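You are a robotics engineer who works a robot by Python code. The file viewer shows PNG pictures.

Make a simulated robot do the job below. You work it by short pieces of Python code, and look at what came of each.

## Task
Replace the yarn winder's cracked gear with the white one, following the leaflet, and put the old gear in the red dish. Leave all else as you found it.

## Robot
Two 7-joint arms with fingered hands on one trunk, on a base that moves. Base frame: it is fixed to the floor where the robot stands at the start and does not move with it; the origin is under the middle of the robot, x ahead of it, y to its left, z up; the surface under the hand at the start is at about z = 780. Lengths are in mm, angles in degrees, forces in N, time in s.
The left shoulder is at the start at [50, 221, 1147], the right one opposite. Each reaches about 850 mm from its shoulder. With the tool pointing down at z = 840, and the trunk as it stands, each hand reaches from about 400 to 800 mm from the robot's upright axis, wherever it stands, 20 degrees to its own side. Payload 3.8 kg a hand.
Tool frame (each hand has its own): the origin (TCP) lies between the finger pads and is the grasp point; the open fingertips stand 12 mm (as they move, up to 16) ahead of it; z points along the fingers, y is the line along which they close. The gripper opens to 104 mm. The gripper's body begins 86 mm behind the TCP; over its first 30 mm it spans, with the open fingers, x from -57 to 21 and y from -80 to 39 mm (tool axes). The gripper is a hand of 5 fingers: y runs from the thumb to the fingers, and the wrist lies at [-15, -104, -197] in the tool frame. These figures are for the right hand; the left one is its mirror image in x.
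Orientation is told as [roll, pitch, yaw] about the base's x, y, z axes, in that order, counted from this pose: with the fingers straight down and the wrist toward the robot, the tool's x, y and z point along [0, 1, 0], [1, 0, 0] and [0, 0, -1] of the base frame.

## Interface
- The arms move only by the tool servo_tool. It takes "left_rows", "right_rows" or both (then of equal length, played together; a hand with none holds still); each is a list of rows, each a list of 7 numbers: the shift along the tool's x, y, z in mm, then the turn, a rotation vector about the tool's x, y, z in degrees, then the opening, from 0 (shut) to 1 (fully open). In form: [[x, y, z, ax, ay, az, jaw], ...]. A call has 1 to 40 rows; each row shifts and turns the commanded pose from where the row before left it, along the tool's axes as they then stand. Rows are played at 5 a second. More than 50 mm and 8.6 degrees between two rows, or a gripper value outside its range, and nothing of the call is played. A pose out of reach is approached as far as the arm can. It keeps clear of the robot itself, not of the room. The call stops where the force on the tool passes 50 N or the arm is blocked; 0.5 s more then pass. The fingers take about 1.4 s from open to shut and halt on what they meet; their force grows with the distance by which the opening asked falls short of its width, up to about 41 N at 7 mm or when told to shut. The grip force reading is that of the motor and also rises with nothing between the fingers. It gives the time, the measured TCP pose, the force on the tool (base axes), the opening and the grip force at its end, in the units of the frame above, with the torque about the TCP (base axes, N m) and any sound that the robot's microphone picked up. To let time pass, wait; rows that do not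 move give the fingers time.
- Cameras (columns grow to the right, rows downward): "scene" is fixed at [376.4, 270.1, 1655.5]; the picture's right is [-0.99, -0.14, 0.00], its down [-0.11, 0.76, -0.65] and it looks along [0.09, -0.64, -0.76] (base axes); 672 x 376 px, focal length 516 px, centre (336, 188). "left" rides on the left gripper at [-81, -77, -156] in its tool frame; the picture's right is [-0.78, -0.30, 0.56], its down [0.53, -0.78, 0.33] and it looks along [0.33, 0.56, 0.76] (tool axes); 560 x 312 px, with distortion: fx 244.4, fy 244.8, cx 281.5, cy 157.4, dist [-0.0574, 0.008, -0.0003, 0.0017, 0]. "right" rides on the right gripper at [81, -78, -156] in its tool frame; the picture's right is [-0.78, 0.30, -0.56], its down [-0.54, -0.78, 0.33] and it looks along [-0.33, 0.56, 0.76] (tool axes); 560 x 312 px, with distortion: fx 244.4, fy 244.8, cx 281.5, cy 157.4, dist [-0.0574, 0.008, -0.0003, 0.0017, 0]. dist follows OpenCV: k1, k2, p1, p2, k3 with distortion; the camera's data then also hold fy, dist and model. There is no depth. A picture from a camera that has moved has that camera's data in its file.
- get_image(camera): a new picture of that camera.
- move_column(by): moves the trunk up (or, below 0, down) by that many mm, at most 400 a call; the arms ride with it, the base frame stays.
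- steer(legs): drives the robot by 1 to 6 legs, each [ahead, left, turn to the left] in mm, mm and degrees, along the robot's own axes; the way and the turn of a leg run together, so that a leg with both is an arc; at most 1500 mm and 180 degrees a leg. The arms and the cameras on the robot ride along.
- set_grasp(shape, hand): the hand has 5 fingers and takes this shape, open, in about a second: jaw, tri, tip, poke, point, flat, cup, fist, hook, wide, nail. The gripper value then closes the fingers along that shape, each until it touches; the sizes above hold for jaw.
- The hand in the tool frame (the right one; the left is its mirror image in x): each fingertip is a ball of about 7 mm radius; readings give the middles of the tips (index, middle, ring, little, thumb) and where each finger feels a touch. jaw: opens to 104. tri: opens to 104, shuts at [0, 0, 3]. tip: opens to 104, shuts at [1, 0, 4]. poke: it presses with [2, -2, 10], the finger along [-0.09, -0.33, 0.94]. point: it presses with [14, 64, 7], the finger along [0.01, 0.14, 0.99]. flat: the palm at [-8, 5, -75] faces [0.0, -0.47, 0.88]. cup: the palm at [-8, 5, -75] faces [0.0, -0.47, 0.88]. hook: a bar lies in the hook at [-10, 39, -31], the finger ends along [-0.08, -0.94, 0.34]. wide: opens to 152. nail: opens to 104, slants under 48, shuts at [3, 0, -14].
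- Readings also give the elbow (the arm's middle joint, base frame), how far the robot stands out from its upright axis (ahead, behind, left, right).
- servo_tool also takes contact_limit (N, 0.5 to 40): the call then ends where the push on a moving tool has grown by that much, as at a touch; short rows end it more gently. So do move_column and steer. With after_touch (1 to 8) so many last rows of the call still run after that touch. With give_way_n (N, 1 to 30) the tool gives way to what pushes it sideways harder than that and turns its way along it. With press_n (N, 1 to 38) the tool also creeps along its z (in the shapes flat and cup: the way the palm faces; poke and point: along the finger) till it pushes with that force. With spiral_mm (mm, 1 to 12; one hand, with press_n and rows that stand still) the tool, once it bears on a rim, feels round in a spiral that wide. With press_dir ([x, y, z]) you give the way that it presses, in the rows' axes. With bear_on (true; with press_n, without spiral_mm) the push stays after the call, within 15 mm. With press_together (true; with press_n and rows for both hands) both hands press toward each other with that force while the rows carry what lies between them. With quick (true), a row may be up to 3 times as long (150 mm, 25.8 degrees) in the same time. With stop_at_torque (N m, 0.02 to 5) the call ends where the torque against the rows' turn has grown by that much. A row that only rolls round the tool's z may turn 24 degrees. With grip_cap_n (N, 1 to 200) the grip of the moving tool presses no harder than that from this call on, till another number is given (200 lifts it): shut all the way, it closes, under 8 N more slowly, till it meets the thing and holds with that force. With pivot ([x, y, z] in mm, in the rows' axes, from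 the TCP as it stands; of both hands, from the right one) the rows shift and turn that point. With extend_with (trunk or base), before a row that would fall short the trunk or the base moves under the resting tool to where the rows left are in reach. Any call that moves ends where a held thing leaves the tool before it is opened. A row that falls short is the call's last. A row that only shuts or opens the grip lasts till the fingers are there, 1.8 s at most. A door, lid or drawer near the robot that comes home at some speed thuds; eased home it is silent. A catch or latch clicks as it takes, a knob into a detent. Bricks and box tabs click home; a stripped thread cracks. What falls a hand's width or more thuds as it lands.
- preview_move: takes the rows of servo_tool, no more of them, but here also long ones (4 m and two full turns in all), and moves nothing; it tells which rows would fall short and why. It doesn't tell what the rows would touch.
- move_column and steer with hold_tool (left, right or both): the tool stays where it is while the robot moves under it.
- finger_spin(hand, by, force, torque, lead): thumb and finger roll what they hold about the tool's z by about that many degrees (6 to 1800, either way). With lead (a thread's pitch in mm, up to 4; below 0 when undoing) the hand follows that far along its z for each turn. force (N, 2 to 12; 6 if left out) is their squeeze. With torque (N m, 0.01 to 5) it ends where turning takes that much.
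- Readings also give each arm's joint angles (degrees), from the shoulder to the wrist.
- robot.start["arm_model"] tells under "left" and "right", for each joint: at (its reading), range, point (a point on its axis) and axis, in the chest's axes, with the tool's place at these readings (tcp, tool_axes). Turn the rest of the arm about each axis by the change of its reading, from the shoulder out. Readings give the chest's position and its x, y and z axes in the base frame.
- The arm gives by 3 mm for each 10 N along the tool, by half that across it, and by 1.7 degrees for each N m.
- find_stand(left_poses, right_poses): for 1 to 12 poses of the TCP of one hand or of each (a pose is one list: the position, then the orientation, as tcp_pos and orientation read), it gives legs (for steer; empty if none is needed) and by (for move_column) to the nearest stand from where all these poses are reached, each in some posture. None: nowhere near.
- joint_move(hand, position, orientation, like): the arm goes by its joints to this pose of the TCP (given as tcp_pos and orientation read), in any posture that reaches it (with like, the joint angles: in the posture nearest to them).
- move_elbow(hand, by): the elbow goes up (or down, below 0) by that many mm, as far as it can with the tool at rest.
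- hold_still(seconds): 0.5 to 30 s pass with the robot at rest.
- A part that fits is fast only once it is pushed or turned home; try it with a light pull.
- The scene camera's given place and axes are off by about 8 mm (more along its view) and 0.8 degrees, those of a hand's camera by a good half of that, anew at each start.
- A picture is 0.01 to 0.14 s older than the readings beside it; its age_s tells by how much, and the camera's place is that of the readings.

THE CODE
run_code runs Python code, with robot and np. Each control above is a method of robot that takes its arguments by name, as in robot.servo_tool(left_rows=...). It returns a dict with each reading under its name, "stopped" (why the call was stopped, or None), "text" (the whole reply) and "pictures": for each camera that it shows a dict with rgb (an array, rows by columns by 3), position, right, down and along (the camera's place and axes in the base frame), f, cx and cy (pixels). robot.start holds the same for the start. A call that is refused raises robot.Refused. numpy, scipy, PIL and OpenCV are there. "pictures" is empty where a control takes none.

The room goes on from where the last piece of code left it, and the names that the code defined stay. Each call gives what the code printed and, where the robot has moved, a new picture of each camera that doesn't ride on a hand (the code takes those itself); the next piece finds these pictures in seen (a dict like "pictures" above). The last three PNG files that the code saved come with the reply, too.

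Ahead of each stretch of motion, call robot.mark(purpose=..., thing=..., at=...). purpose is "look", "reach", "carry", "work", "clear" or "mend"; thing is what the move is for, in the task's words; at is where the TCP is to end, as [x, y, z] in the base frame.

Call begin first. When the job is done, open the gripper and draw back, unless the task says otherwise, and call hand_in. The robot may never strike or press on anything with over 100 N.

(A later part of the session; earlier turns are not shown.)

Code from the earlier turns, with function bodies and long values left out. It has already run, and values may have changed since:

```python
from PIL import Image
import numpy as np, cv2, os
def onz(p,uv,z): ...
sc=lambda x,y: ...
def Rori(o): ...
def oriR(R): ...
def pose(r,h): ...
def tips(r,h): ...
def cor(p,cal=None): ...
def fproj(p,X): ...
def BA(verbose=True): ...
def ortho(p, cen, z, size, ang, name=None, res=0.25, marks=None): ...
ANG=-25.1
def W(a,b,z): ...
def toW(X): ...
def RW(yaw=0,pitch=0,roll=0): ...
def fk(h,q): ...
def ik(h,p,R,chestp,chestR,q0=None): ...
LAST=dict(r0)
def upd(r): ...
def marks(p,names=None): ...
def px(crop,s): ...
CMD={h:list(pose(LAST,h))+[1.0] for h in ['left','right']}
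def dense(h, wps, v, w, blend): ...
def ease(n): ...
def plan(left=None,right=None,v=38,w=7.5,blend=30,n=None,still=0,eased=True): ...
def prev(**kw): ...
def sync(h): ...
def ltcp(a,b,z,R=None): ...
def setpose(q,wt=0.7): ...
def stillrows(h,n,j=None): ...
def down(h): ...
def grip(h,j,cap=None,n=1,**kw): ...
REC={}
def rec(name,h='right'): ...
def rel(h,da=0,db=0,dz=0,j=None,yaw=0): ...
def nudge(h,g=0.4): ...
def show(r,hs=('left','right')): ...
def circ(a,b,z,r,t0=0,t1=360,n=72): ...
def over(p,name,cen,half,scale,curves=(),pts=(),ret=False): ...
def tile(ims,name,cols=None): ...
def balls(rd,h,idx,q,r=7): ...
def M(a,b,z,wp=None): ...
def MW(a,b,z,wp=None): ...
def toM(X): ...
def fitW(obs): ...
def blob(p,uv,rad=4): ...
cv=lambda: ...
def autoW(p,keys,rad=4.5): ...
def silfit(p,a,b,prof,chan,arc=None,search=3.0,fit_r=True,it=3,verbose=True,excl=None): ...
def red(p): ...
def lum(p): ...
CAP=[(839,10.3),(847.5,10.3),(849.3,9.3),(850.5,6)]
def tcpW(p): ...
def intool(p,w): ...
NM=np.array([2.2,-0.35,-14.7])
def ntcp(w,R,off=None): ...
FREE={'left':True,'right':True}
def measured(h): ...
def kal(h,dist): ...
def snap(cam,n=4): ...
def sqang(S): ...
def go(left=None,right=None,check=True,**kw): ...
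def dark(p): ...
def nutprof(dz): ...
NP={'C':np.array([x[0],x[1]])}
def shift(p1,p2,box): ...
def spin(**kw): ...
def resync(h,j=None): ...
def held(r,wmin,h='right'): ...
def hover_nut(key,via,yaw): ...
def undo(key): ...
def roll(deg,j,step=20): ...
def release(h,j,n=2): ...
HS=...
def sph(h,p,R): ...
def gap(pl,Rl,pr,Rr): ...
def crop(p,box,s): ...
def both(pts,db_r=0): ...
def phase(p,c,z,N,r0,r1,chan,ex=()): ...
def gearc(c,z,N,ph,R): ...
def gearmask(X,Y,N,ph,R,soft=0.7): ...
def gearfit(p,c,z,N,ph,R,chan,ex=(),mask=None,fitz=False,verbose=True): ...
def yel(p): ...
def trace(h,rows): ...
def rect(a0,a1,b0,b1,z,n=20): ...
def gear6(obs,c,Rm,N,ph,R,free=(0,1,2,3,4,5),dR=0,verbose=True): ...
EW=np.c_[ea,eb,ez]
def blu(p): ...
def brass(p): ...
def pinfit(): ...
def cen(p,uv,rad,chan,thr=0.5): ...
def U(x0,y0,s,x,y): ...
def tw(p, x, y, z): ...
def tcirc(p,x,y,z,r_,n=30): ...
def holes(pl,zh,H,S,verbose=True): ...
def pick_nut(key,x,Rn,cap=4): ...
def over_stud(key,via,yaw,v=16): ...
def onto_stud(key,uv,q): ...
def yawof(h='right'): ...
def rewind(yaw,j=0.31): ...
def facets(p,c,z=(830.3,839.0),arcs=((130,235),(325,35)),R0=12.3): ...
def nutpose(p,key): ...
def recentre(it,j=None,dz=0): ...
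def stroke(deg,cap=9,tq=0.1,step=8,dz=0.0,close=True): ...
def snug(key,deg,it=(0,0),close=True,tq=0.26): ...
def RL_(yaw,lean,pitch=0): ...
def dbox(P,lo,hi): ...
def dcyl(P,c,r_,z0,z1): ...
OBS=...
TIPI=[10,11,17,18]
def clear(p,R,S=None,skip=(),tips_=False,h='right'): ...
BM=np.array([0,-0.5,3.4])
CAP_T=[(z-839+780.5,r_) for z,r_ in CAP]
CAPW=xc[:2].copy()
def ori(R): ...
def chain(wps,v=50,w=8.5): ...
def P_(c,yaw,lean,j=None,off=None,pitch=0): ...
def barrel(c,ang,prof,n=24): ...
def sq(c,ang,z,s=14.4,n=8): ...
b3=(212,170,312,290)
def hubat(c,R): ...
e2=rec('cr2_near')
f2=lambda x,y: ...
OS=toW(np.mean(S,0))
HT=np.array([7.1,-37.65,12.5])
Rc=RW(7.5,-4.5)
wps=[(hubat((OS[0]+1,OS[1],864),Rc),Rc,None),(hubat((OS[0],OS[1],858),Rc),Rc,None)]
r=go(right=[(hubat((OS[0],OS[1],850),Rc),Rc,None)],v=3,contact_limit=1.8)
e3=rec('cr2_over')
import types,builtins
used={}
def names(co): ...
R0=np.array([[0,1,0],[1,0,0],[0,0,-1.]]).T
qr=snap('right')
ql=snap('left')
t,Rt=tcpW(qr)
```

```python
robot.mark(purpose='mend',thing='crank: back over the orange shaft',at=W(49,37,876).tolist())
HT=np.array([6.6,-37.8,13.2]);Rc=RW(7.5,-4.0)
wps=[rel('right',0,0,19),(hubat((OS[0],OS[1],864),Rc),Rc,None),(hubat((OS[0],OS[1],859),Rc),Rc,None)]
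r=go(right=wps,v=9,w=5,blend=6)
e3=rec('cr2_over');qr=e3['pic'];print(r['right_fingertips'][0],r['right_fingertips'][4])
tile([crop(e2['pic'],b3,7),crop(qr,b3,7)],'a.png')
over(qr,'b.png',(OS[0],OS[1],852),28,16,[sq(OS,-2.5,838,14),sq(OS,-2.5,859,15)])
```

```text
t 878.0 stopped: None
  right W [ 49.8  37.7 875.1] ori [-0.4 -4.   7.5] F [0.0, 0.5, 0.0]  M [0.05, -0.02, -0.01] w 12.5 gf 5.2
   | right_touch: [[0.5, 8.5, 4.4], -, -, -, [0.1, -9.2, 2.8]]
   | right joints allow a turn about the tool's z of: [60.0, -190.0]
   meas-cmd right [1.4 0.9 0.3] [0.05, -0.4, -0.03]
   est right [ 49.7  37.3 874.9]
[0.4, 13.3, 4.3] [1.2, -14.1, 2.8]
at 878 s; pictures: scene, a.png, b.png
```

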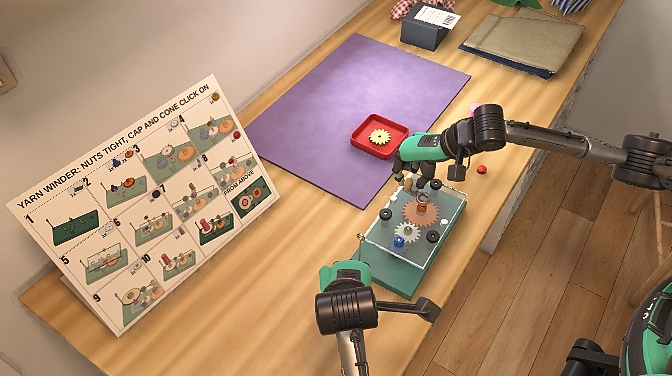

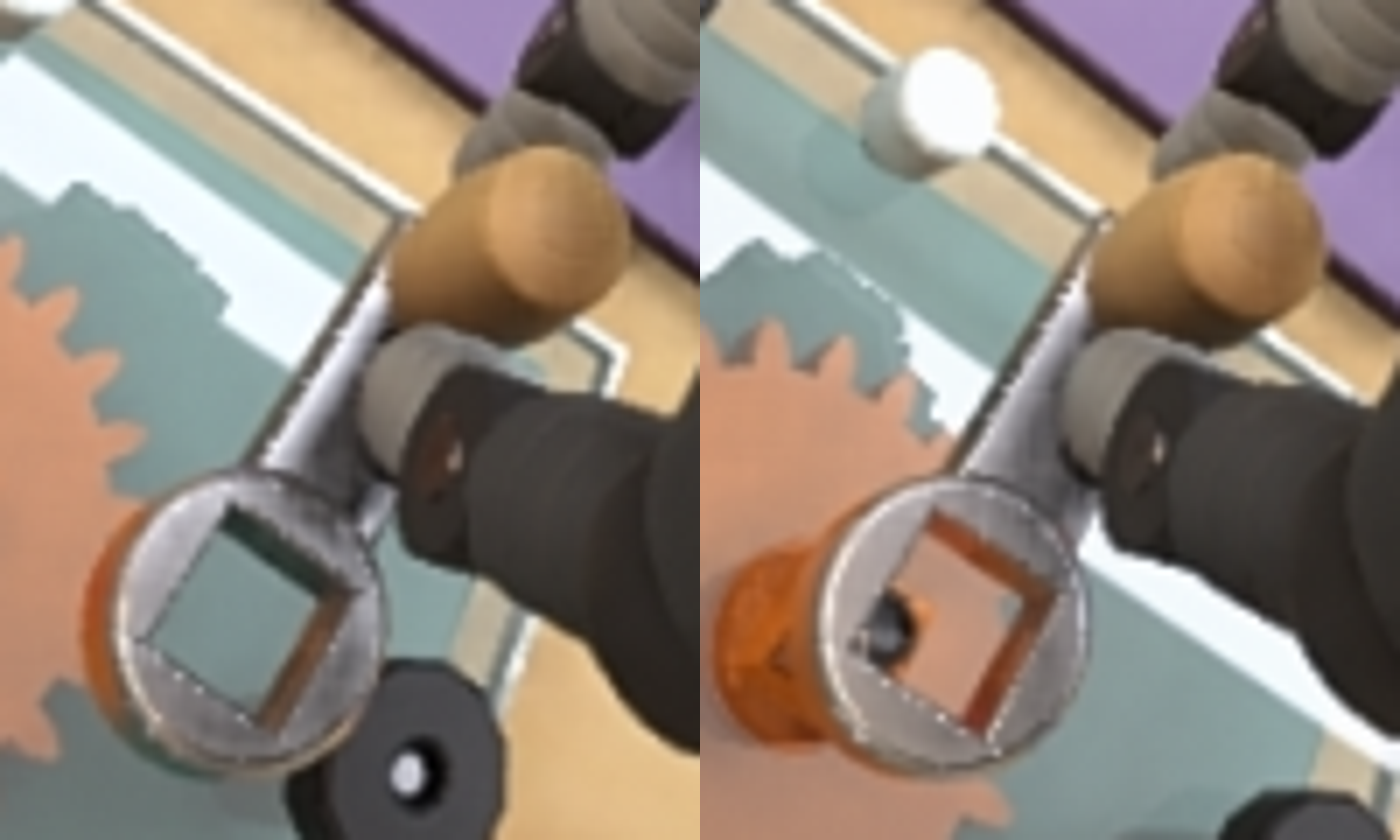

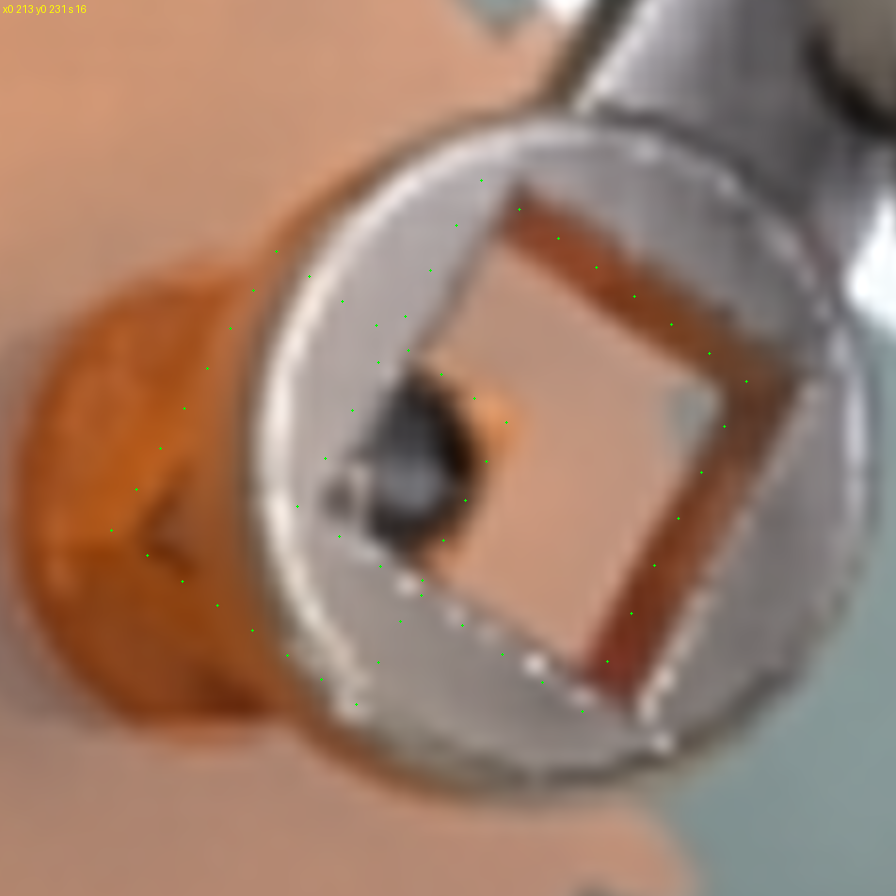

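```python
def hubmeas(p,pix,z):
    S=[onz(cor(p),u,z) for u in pix];c=toW(np.mean(S,0));a_,L=sqang(S);print('  hole',np.round(c,1),'angle %.1f'%a_,np.round(L,1));return c,a_
fu=lambda x,y:U(213,231,16,x,y)
t,Rt=tcpW(qr);zt=(t+Rt@HT)[2]
hc,ha=hubmeas(qr,[fu(*u) for u in [(520,182),(808,378),(636,715),(345,520)]],zt)
print('square corner',toW(onz(cor(qr),fu(522,405),838)),'pred',toW(sq(OS,-2.5,838,14)[0]),'axle',toW(onz(cor(qr),fu(405,465),846)))
gO=gearfit(qr,OS[:2],811,24,-1,39,red(qr),ex=[(-70,40)])
d=np.array([gO[0],gO[1]+0.3])-hc[:2];print(d)
r=go(right=[rel('right',d[0],d[1],-2),rel('right',d[0],d[1],849.5-zt)],v=2.5,blend=1,contact_limit=1.8,filt=False)
e4=rec('cr2_low');qr=e4['pic']
over(qr,'b.png',(OS[0],OS[1],845),28,16,[sq(OS,-2.5,838,14)])
```

```text
hole [ 48.7   0.5 859. ] angle -1.2 [16.  15.6 15.2 15.3]
square corner [ 54.2   7.2 838. ] pred [ 53.9   6.2 838. ] axle [ 47.2  -0.3 846. ]
  gear right [47.49, -0.39, -1.12, 0.45] rms 0.54
[-1.3 -0.6]
t 879.3 stopped: None
  right W [ 47.2  36.9 865.4] ori [-0.3 -4.   7.7] F [0.1, 0.0, -0.9]  M [-0.01, 0.0, 0.0] w 12.5 gf 5.1
   | right_touch: [[1.3, 8.3, 4.1], -, -, -, [0.6, -8.8, 3.8]]
   | right joints allow a turn about the tool's z of: [70.0, -190.0]
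   meas-cmd right [-1.2  0.2  0.1] [0.02, -0.07, 0.19]
at 879 s; pictures: scene, b.png
```

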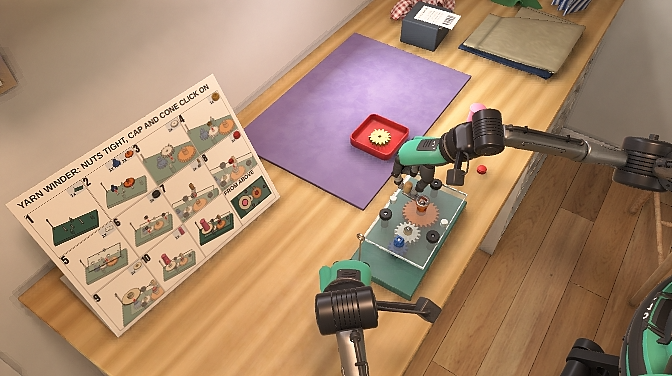

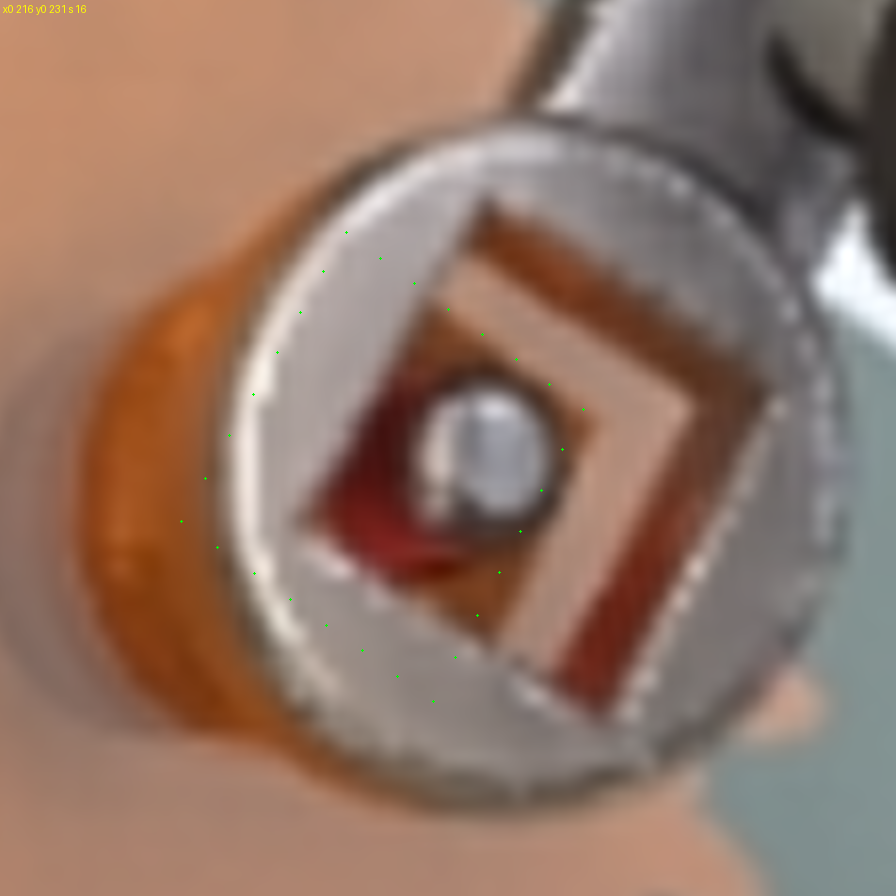

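```python
import inspect
show(LAST)
print('CMD',toW(CMD['right'][0]),ori(CMD['right'][1]),CMD['right'][2], 'OS',OS,'HT',HT)
p=snap('right',6);ps=snap('scene',6);pl=snap('left',6)
Image.fromarray(p['rgb']).resize((1400,780),Image.BICUBIC).save('a.png')
over(p,'b.png',(47,-0.5,843),30,16)
over(ps,'c.png',(47,10,843),45,11)
```

```text
t 879.3 stopped: None
  left W [-256.5  -31.5  904. ] ori [  0.3   0.  -58.4] F [-0.1, -0.6, -0.8] [0.01, -0.04, -0.21] M [0.01, 0.01, -0.02] w 32.1 gf 0.1
  right W [ 47.2  36.9 865.4] ori [-0.3 -4.   7.7] F [0.1, 0.0, -0.9] [0.06, -0.28, -0.18] M [-0.01, 0.0, 0.0] w 12.5 gf 5.1
   | right_touch: [[1.3, 8.3, 4.1], -, -, -, [0.6, -8.8, 3.8]]
   | right joints allow a turn about the tool's z of: [70.0, -190.0]
CMD [ 48.4  36.7 865.3] [ -0.2  -4.  -17.6] 0.0 OS [ 46.6  -0.5 838. ] HT [  6.6 -37.8  13.2]
at 879 s; pictures: a.png, b.png, c.png
```

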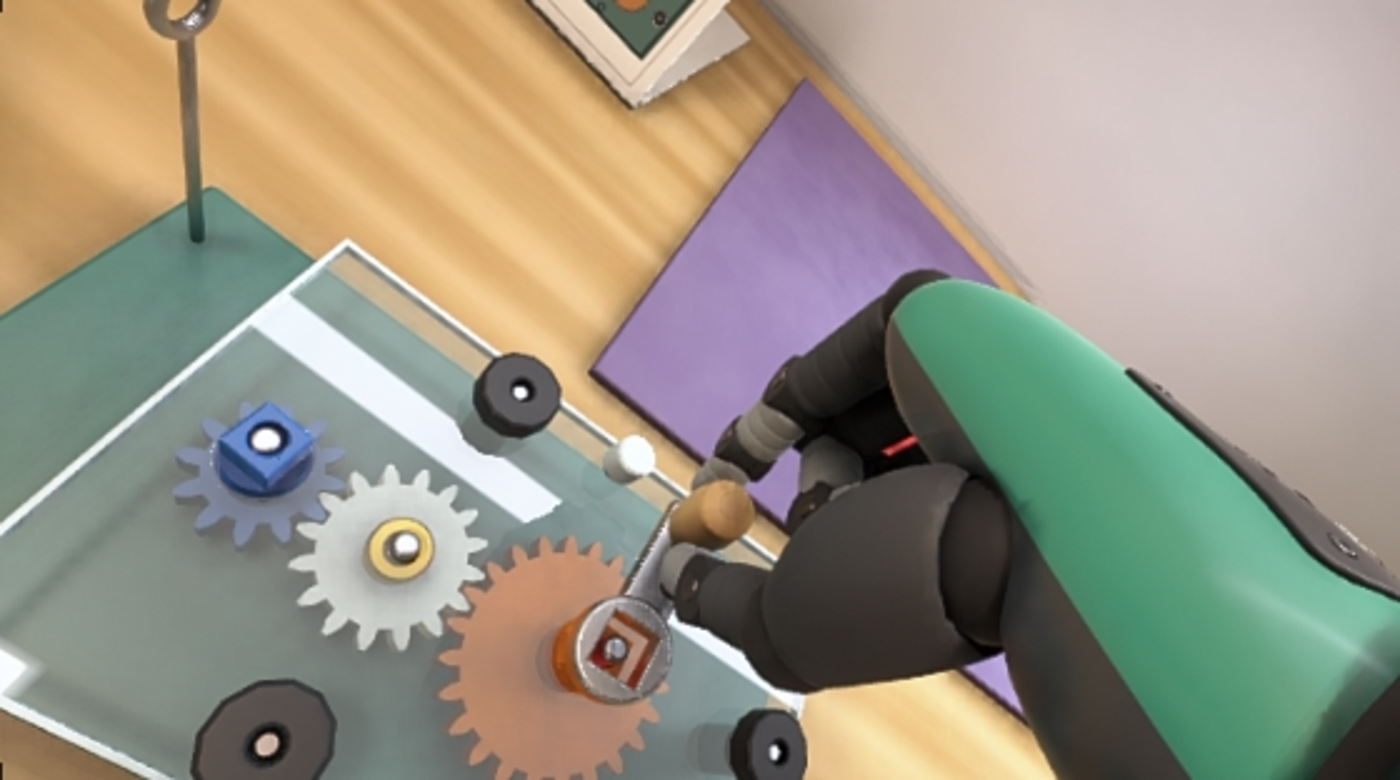

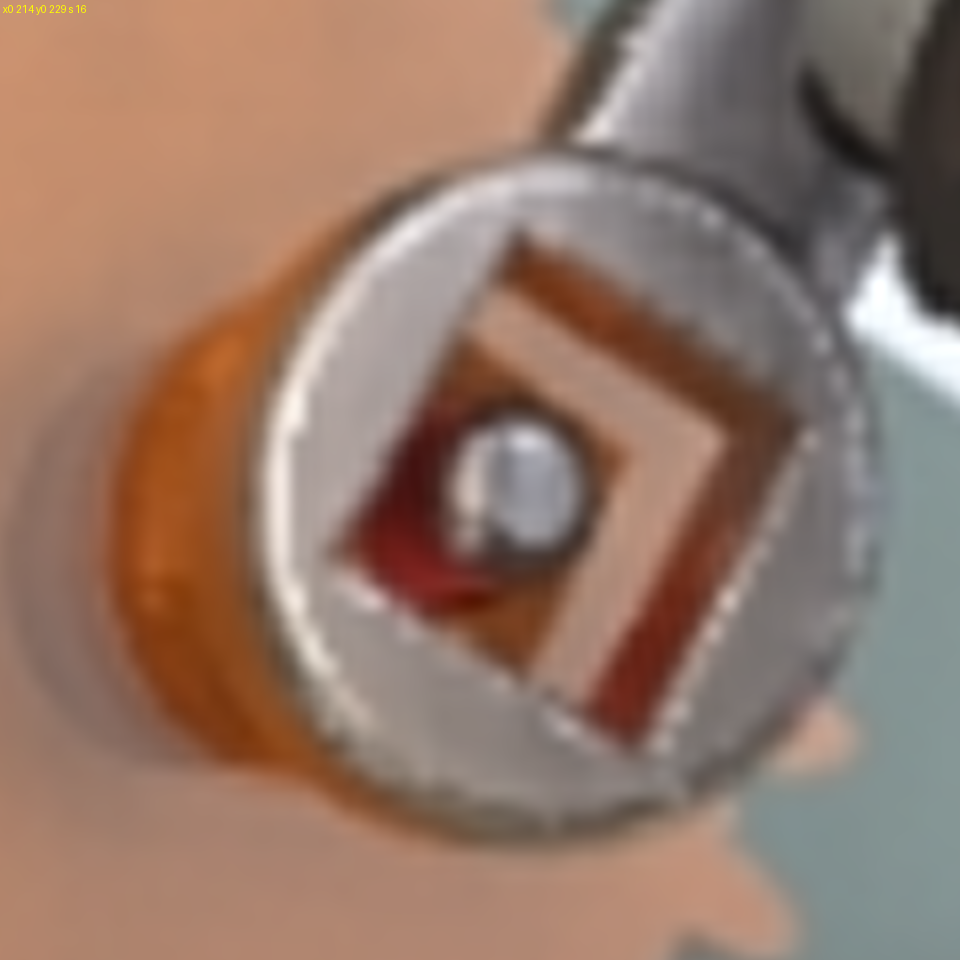

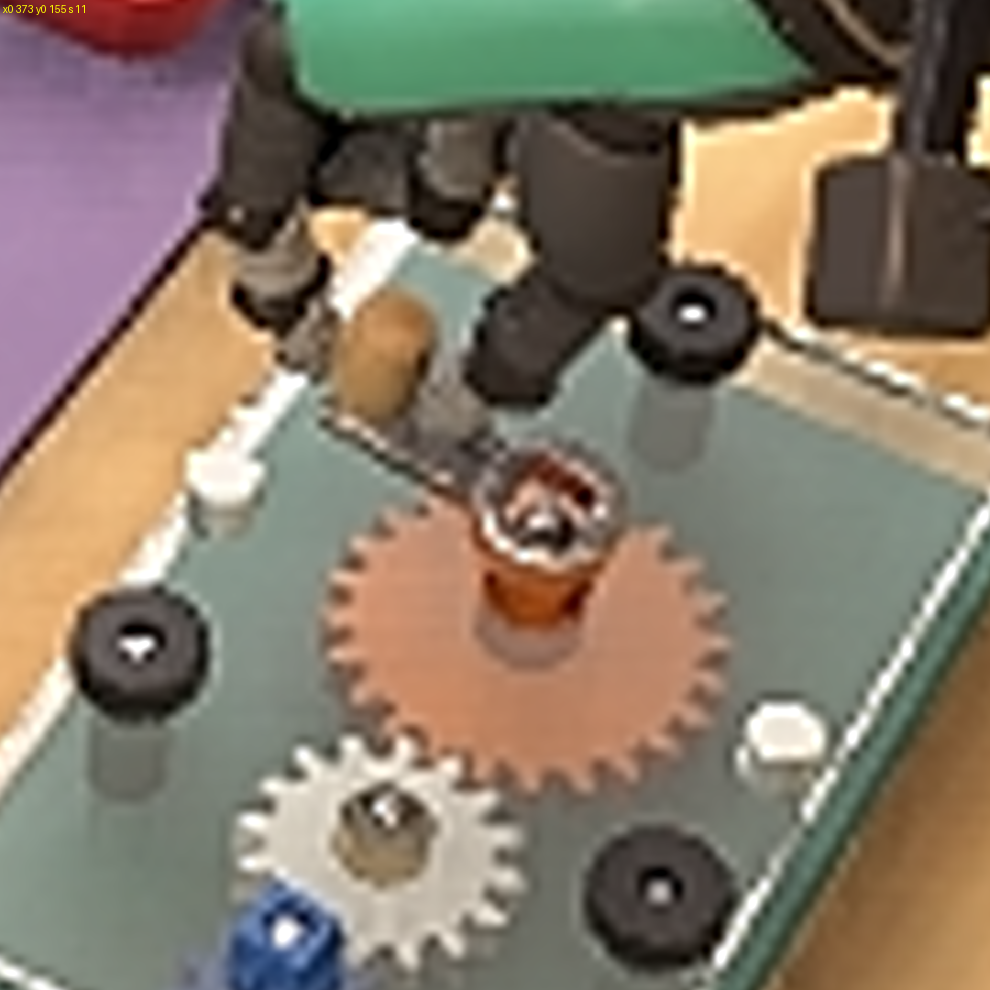

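```python
print('cam',toW(p['position']))
u=lambda x,y:U(214,229,16,x,y)
top=[u(520,232),u(808,425),u(640,755),u(333,558)]
for z in (846,849.5,853,856): 
    print(z,end=' ');hubmeas(p,top,z)
for nm,pp,zs in (('top corner',(808,425),(849.5,)),('bottom inner',(728,438),(844,842,840.5,838)),('sq corner',(632,452),(840,838,836,834,832)),('axle',(524,485),(850,848,846,844,842,840))):
    for z in zs: print(nm,z,toW(onz(cor(p),u(*pp),z)))
over(pl,'a.png',(47,10,843),25,20)
over(ps,'b.png',(47,0,843),16,30)
Image.fromarray(pl['rgb']).resize((1400,780),Image.BICUBIC).save('c.png')
print([k for k in REC])
```

```text
cam [ -20.9  -62.1 1015.2]
846   hole [ 49.8   0.9 846. ] angle -1.6 [16.4 15.7 16.3 15.6]
849.5   hole [ 48.3  -0.2 849.5] angle -1.6 [16.  15.3 15.9 15.2]
853   hole [ 46.8  -1.3 853. ] angle -1.6 [15.6 15.  15.6 14.9]
856   hole [ 45.4  -2.2 856. ] angle -1.6 [15.3 14.7 15.2 14.6]
top corner 849.5 [ 56.8   7.5 849.5]
bottom inner 844 [ 56.2   7.  844. ]
bottom inner 842 [ 57.1   7.8 842. ]
bottom inner 840.5 [ 57.8   8.3 840.5]
bottom inner 838 [ 59.    9.2 838. ]
sq corner 840 [ 54.    5.5 840. ]
sq corner 838 [ 54.9   6.2 838. ]
sq corner 836 [ 55.8   6.8 836. ]
sq corner 834 [ 56.7   7.5 834. ]
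sq corner 832 [ 57.6   8.2 832. ]
axle 850 [ 45.7  -1.4 850. ]
axle 848 [ 46.6  -0.8 848. ]
axle 846 [ 47.4  -0.2 846. ]
axle 844 [ 48.3   0.4 844. ]
axle 842 [ 49.1   1.1 842. ]
axle 840 [ 50.    1.7 840. ]
['cone_on', 'cone_pulled', 'cone_down', 'cone_rel', 'cap_on', 'cap_pulled', 'cap_down', 'cap_rel', 'crank_on', 'crank_up', 'crank_down', 'C_before', 'C_down', 'C_rel', 'B_before', 'B_down', 'B_rel', 'A_before', 'A_down', 'A_rel', 'cov_on', 'cov_8', 'cov_30', 'cov_over', 'cov_down', 'cov_rel', 'col_on', 'col_up', 'old_on', 'old_up', 'white_on', 'white_up', 'open_done', 'cov2_on', 'cov2_14', 'cov2_hover', 'cov2_19', 'cov2_0', 'nutC_t', 'nutC_up', 'nutC_fallen', 'nutB_t', 'nutB_up', 'nutA_t', 'nutA_up', 'ups_t', 'ups_up', 'ups_sw', 'ups_dn', 'nutC_up0', 'cr_t', 'cr_up', 'cr_tilt', 'cr_dn', 'cr2_t', 'cr2_up', 'cr2_near', 'cr2_over', 'cr2_low']
at 879 s; pictures: a.png, b.png, c.png
```

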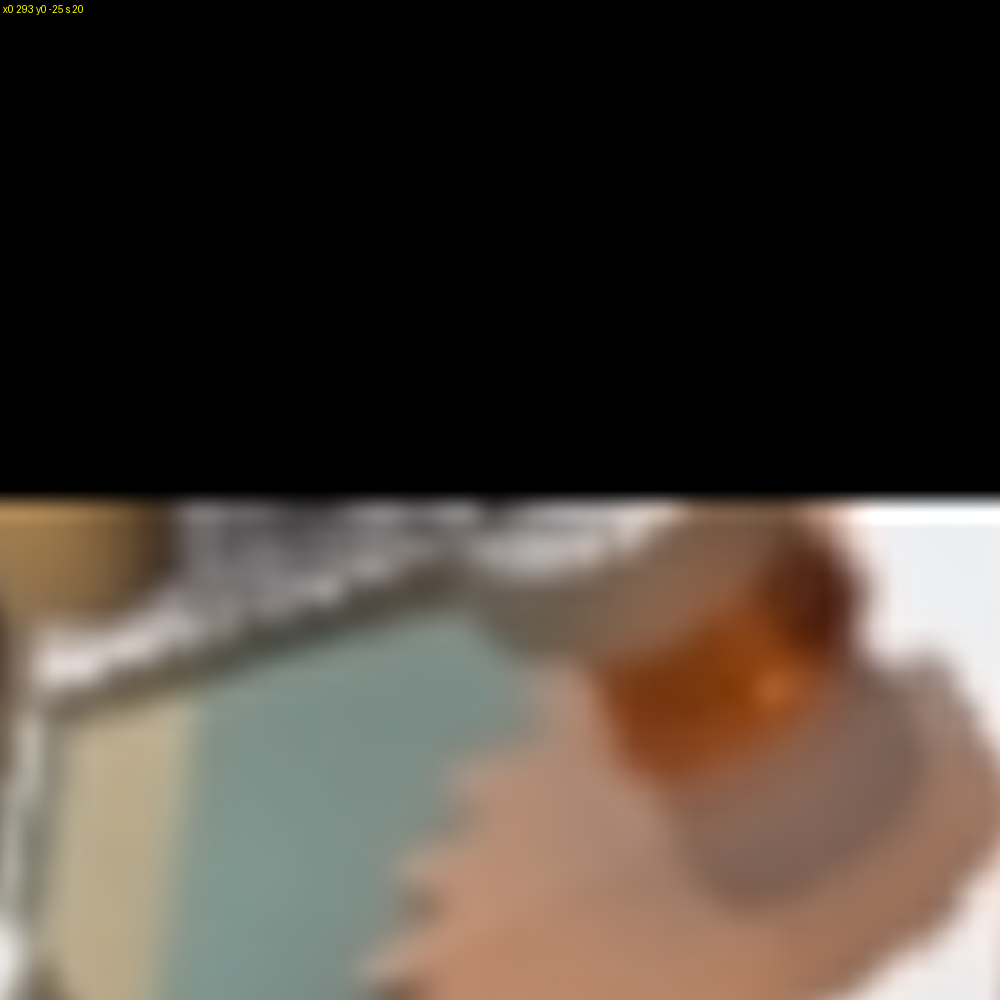

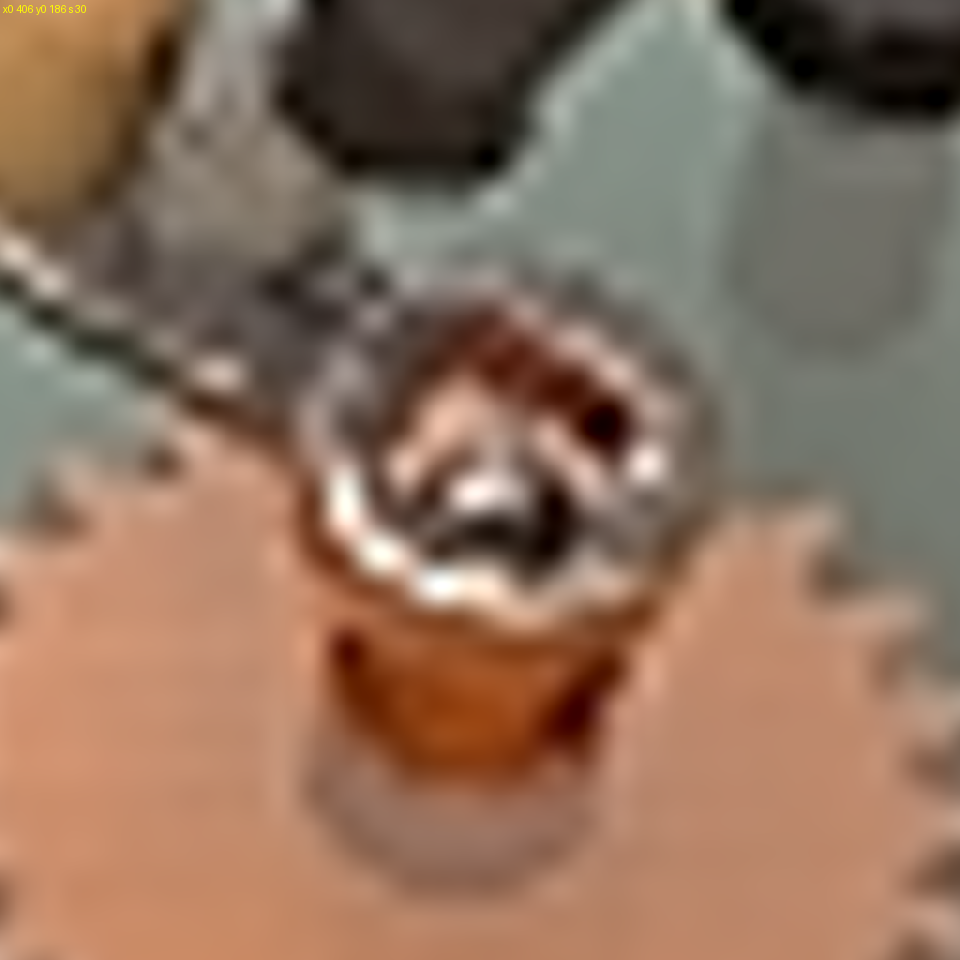

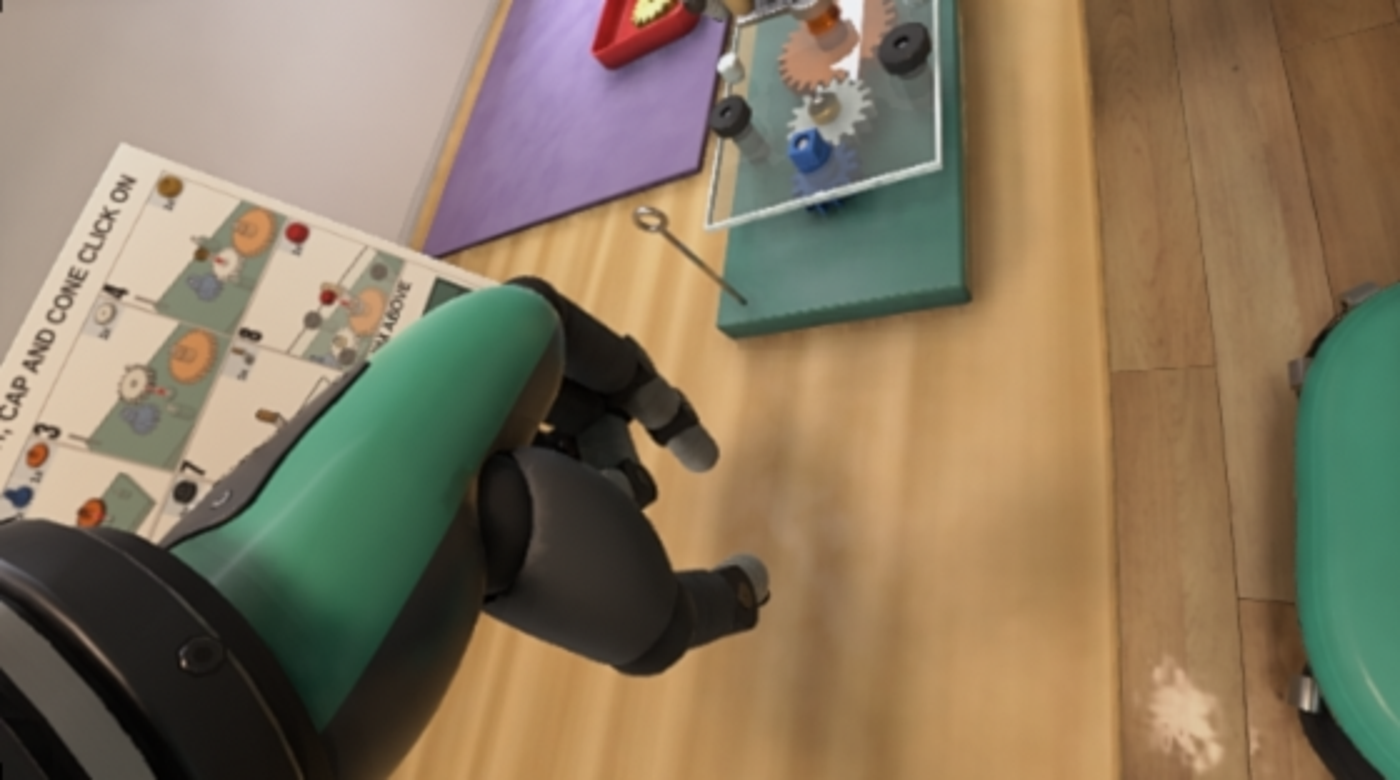

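```python
robot.mark(purpose='carry',thing='crank',at=[float(x) for x in W(47.8,36.5,854)])
r=go(right=[rel('right',-0.6,-0.2,-5)],v=2.5,eased=False,still=1,contact_limit=1.5,filt=False)
rc=rec('cr2_in');p=rc['pic']
over(p,'b.png',(47,-0.5,843),30,16)
```

```text
t 880.3 stopped: None
  right W [ 48.4  36.  861.6] ori [-0.3 -4.   7.7] F [1.0, 0.2, 0.1]  M [0.01, -0.01, 0.0] w 12.6 gf 5.0
   | right_touch: [[1.1, 7.7, 2.6], -, -, -, [-0.3, -9.2, 2.4]]
   | right joints allow a turn about the tool's z of: [70.0, -190.0]
   meas-cmd right [ 0.5 -0.5  1.3] [0.02, -0.07, 0.19]
at 880 s; pictures: scene, b.png
```

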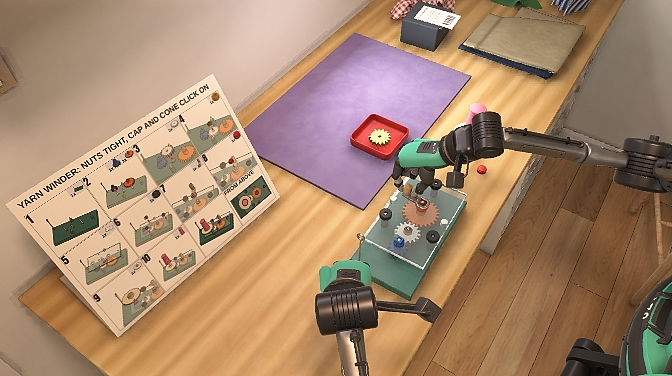

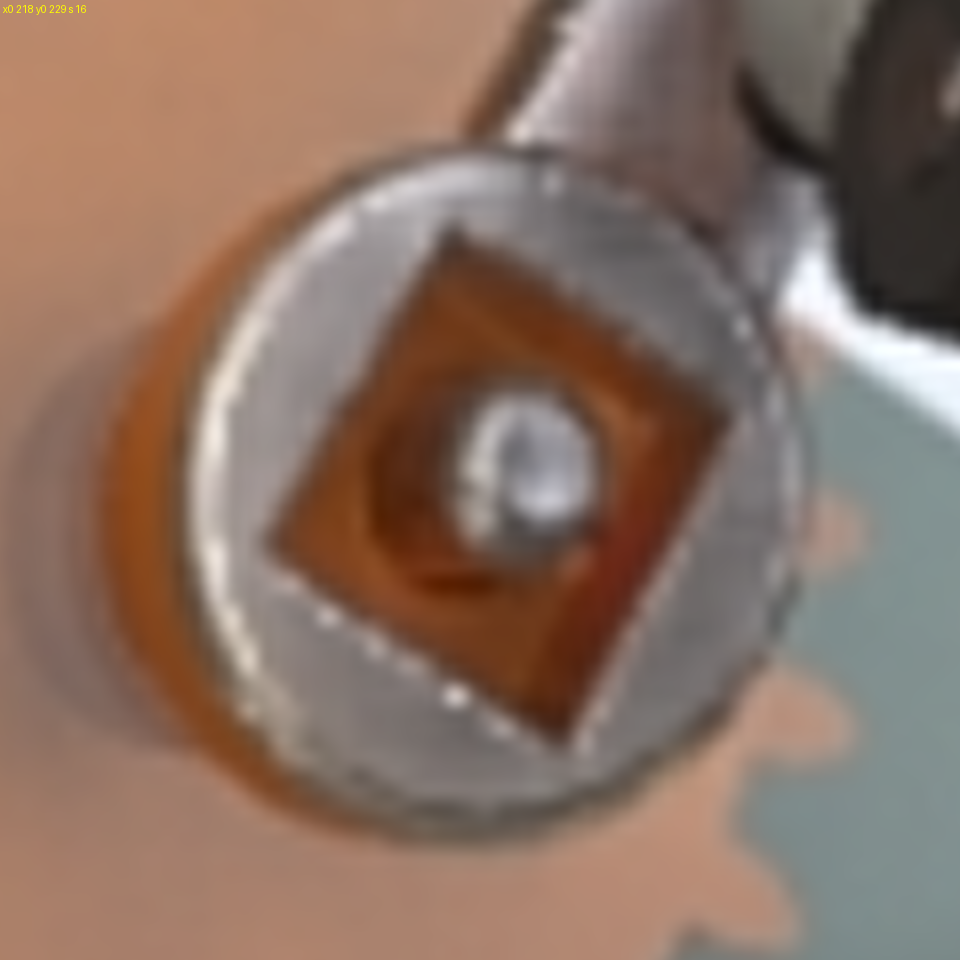

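```python
r=go(right=[rel('right',0,0,-4)],v=2.5,eased=False,still=2,contact_limit=1.5,filt=False)
rc=rec('cr2_in2');p=rc['pic']
over(p,'b.png',(47,-0.5,843),30,16)
```

```text
t 881.3 stopped: None
  right W [ 47.2  35.2 857.6] ori [-0.3 -4.   7.7] F [-0.5, -0.3, -0.7] [0.43, 0.58, -0.23] M [0.02, -0.02, 0.01] w 12.6 gf 4.3
   | right_touch: [[1.1, 8.1, 4.2], -, -, -, [-0.1, -9.4, 2.7]]
   | right joints allow a turn about the tool's z of: [70.0, -190.0]
   meas-cmd right [-0.6 -1.4  1.3] [0.02, -0.07, 0.19]
at 881 s; pictures: scene, b.png
```

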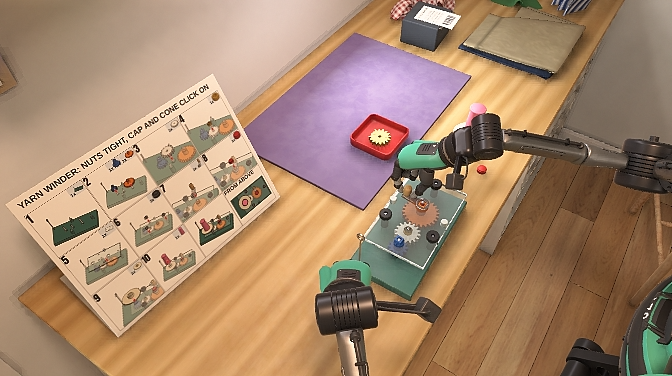

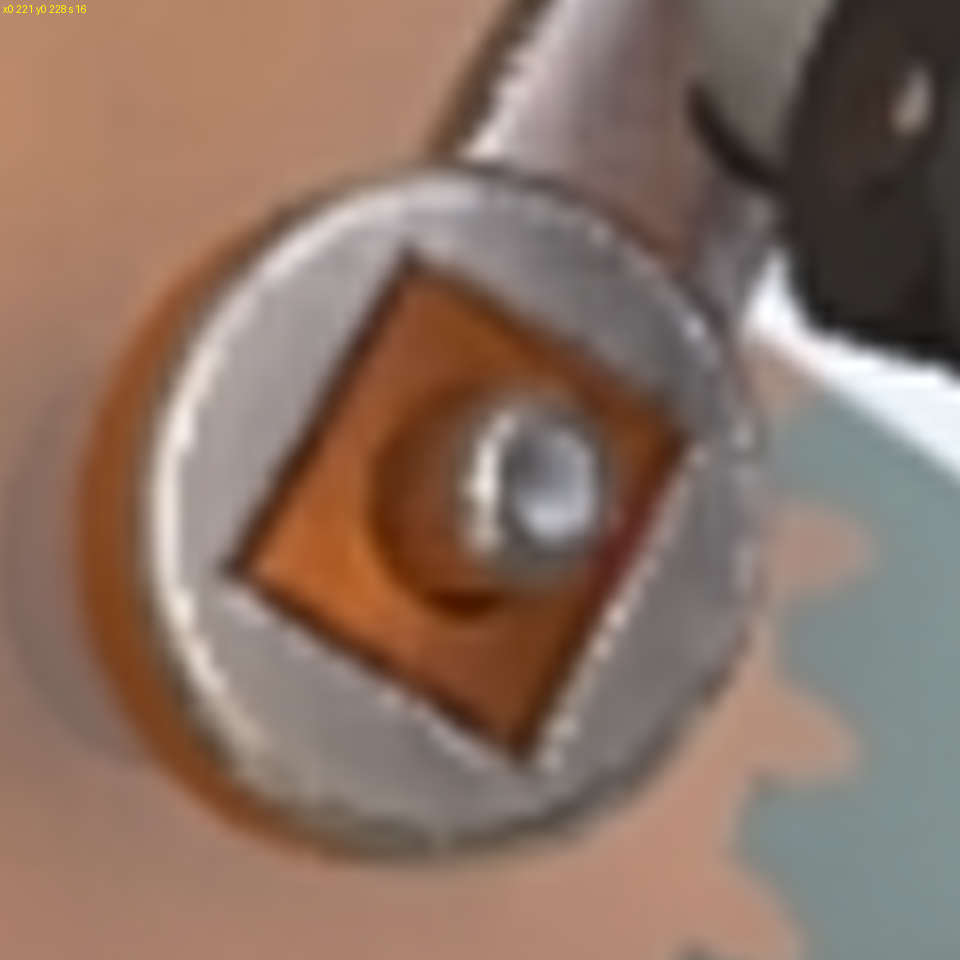

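```python
r=go(right=[rel('right',0,0.2,-3)],v=1.5,eased=False,still=2,contact_limit=1.5,filt=False)
rc=rec('cr2_in3');p=rc['pic']
over(p,'b.png',(47,-0.5,843),30,16)
c0=REC['crank_on'];print(toW(c0['cmd'][0]),ori(c0['cmd'][1]))
over(c0['pic'],'a.png',(40,-3,843),45,11)
```

```text
t 882.5 stopped: None
  right W [ 47.3  37.5 853.7] ori [-0.3 -4.   7.7] F [-0.3, 0.2, -0.3] [0.85, -0.33, 0.06] M [0.03, 0.01, -0.01] w 12.9 gf 5.3
   | right_touch: [[1.0, 7.3, 3.3], -, -, -, [-0.3, -7.6, 3.2]]
   | right joints allow a turn about the tool's z of: [70.0, -190.0]
   meas-cmd right [-0.6  0.8  0.4] [0.02, -0.07, 0.19]
[ 46.3   1.1 838.8] [-0.1 -0.  59.2]
at 883 s; pictures: scene, b.png, a.png
```

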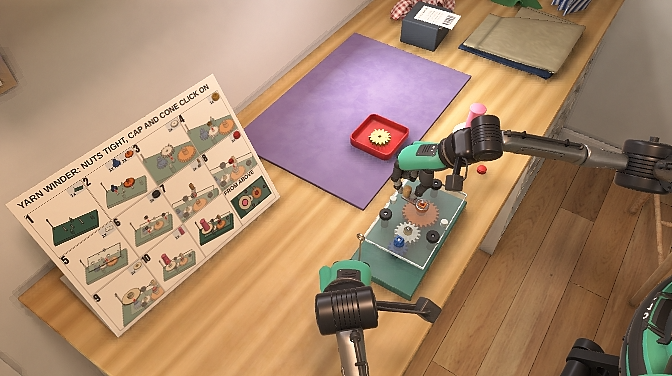

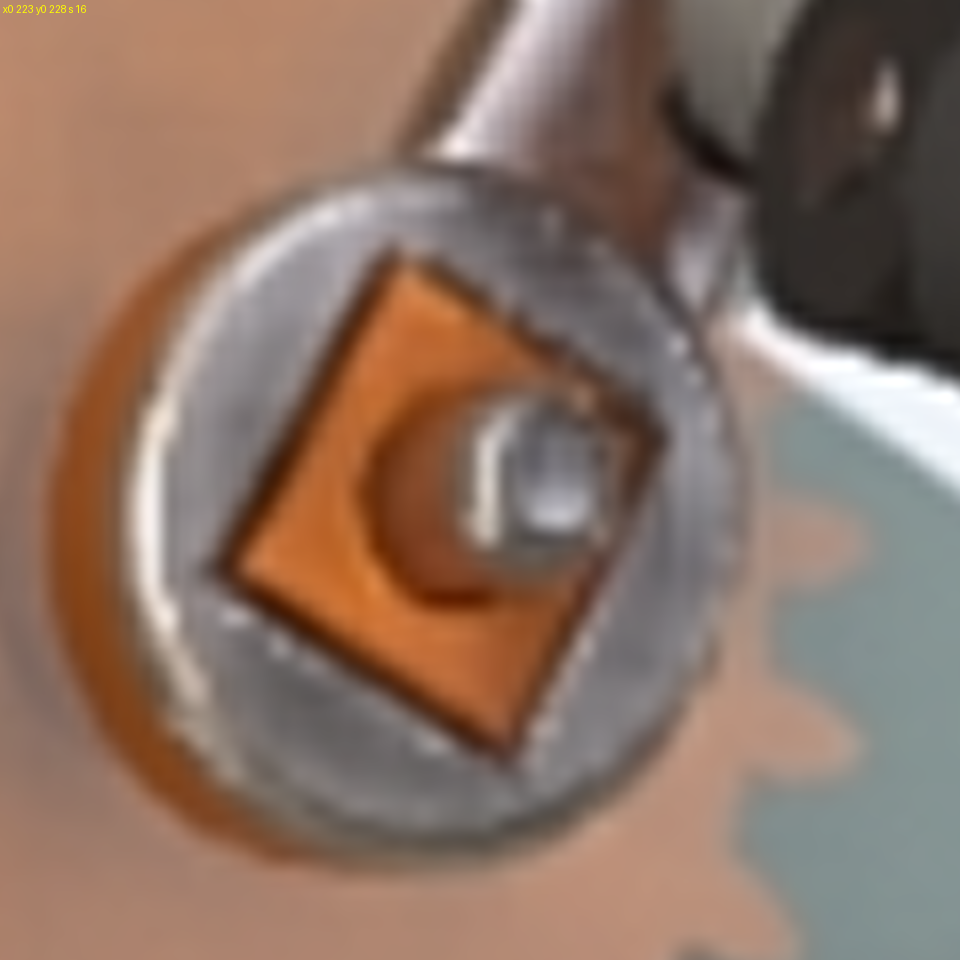

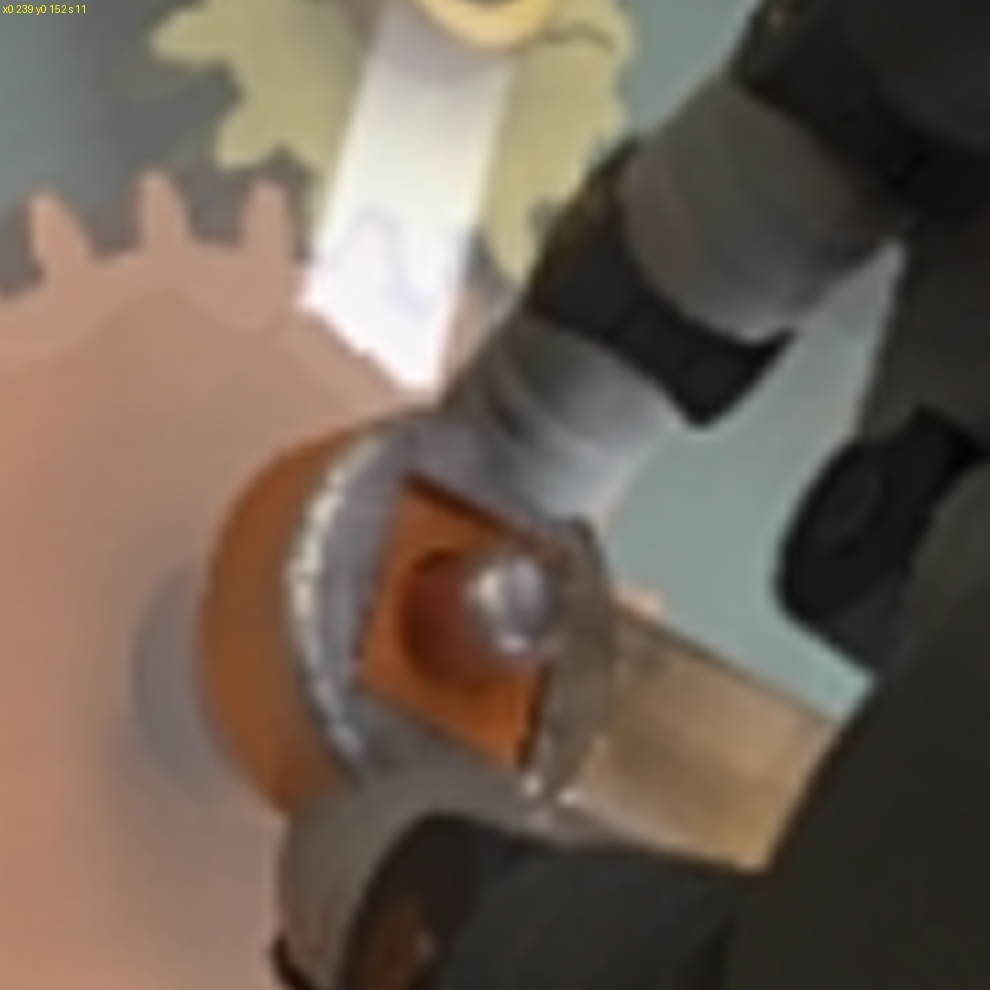

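```python
print('CAP',CAP);print('CAP_T',CAP_T,'CAPW',CAPW,'BM',BM,'NM',NM,'NP',NP)
print(list(OBS));print(np.round(HS,1).tolist(),TIPI)
for k in ['cap_on','cap_pulled','cap_down','cap_rel']:
    c=REC[k];print(k,toW(c['cmd'][0]),ori(c['cmd'][1]),c['cmd'][2],c['rd'].get('right_gripper_width'),c['rd'].get('right_fingertips'))
ims=[]
for k,c in (('cap_on',(40,-3,843)),('cap_down',(256,-50,786)),('cap_rel',(256,-50,786))):
    ims.append(over(REC[k]['pic'],None,c,35,7))
ps=snap('scene',6);ims.append(over(ps,None,(256.4,-50.6,786),14,17.5))
o=Image.new('RGB',(980,980));[o.paste(im,((i%2)*490,(i//2)*490)) for i,im in enumerate(ims)];o.save('a.png')
```

```text
CAP [(839, 10.3), (847.5, 10.3), (849.3, 9.3), (850.5, 6)]
CAP_T [(780.5, 10.3), (789.0, 10.3), (790.8, 9.3), (792.0, 6)] CAPW [256.4 -50.6] BM [ 0.  -0.5  3.4] NM [  2.2  -0.3 -14.7] NP {'C': array([112.9,   2.1]), 'B': array([-11.4, -54.5]), 'A': array([-15.4,  49.8])}
['table', 'base', 'cover', 'studC', 'org', 'knobN', 'knobF', 'nutB', 'nutA', 'blue', 'guide', 'cap', 'disc', 'cone', 'dish', 'mat']
[[-15.0, -104.0, -197.0, 48.0], [-15.0, -65.0, -158.0, 42.0], [-15.0, -45.0, -138.0, 38.0], [0.0, -15.0, -112.0, 28.0], [-32.0, -15.0, -112.0, 28.0], [5.0, 15.0, -88.0, 20.0], [-15.0, 15.0, -88.0, 20.0], [-38.0, 10.0, -85.0, 20.0], [8.0, 30.0, -75.0, 13.0], [4.0, 42.0, -32.0, 10.0], [1.0, 32.0, -8.0, 8.0], [0.0, 22.0, 4.0, 7.0], [-10.0, 32.0, -35.0, 11.0], [-27.0, 30.0, -38.0, 11.0], [-45.0, 25.0, -45.0, 11.0], [5.0, -35.0, -85.0, 20.0], [3.0, -38.0, -50.0, 16.0], [0.0, -30.0, -15.0, 10.0], [0.0, -22.0, 3.0, 7.0], [88.0, -88.0, -170.0, 32.0], [50.0, -80.0, -165.0, 12.0]] [10, 11, 17, 18]
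cap_on [ 79.4  20.4 831.6] [ -0.1  -0.4 104.7] 0 18.5 [[3.1, 17.3, -13.4], [-8.3, -2.2, -57.4], [-25.3, -4.4, -64.6], [-36.5, -5.8, -69.8], [3.1, -16.8, -14.6]]
cap_pulled [ 79.4  20.4 837.6] [ -0.1  -0.4 104.7] 0.0 15.4 [[3.4, 14.8, -12.8], [-8.3, -2.2, -57.4], [-24.8, -3.4, -66.3], [-36.5, -5.8, -69.8], [2.6, -15.9, -14.9]]
cap_down [251.4 -47.7 773.7] [ 0.   0.  34.9] 0.0 16.5 [[2.8, 14.8, -13.8], [-8.7, -2.9, -54.5], [-25.4, -5.4, -62.2], [-37.0, -7.0, -67.7], [1.2, -16.4, -15.4]]
cap_rel [251.4 -47.7 773.7] [ 0.   0.  34.9] 0.29 32.3 [[2.3, 24.6, -13.5], [-9.3, -4.6, -47.7], [-24.8, -6.3, -57.2], [-37.0, -6.8, -64.4], [2.1, -22.6, -14.8]]
at 883 s; pictures: a.png
```

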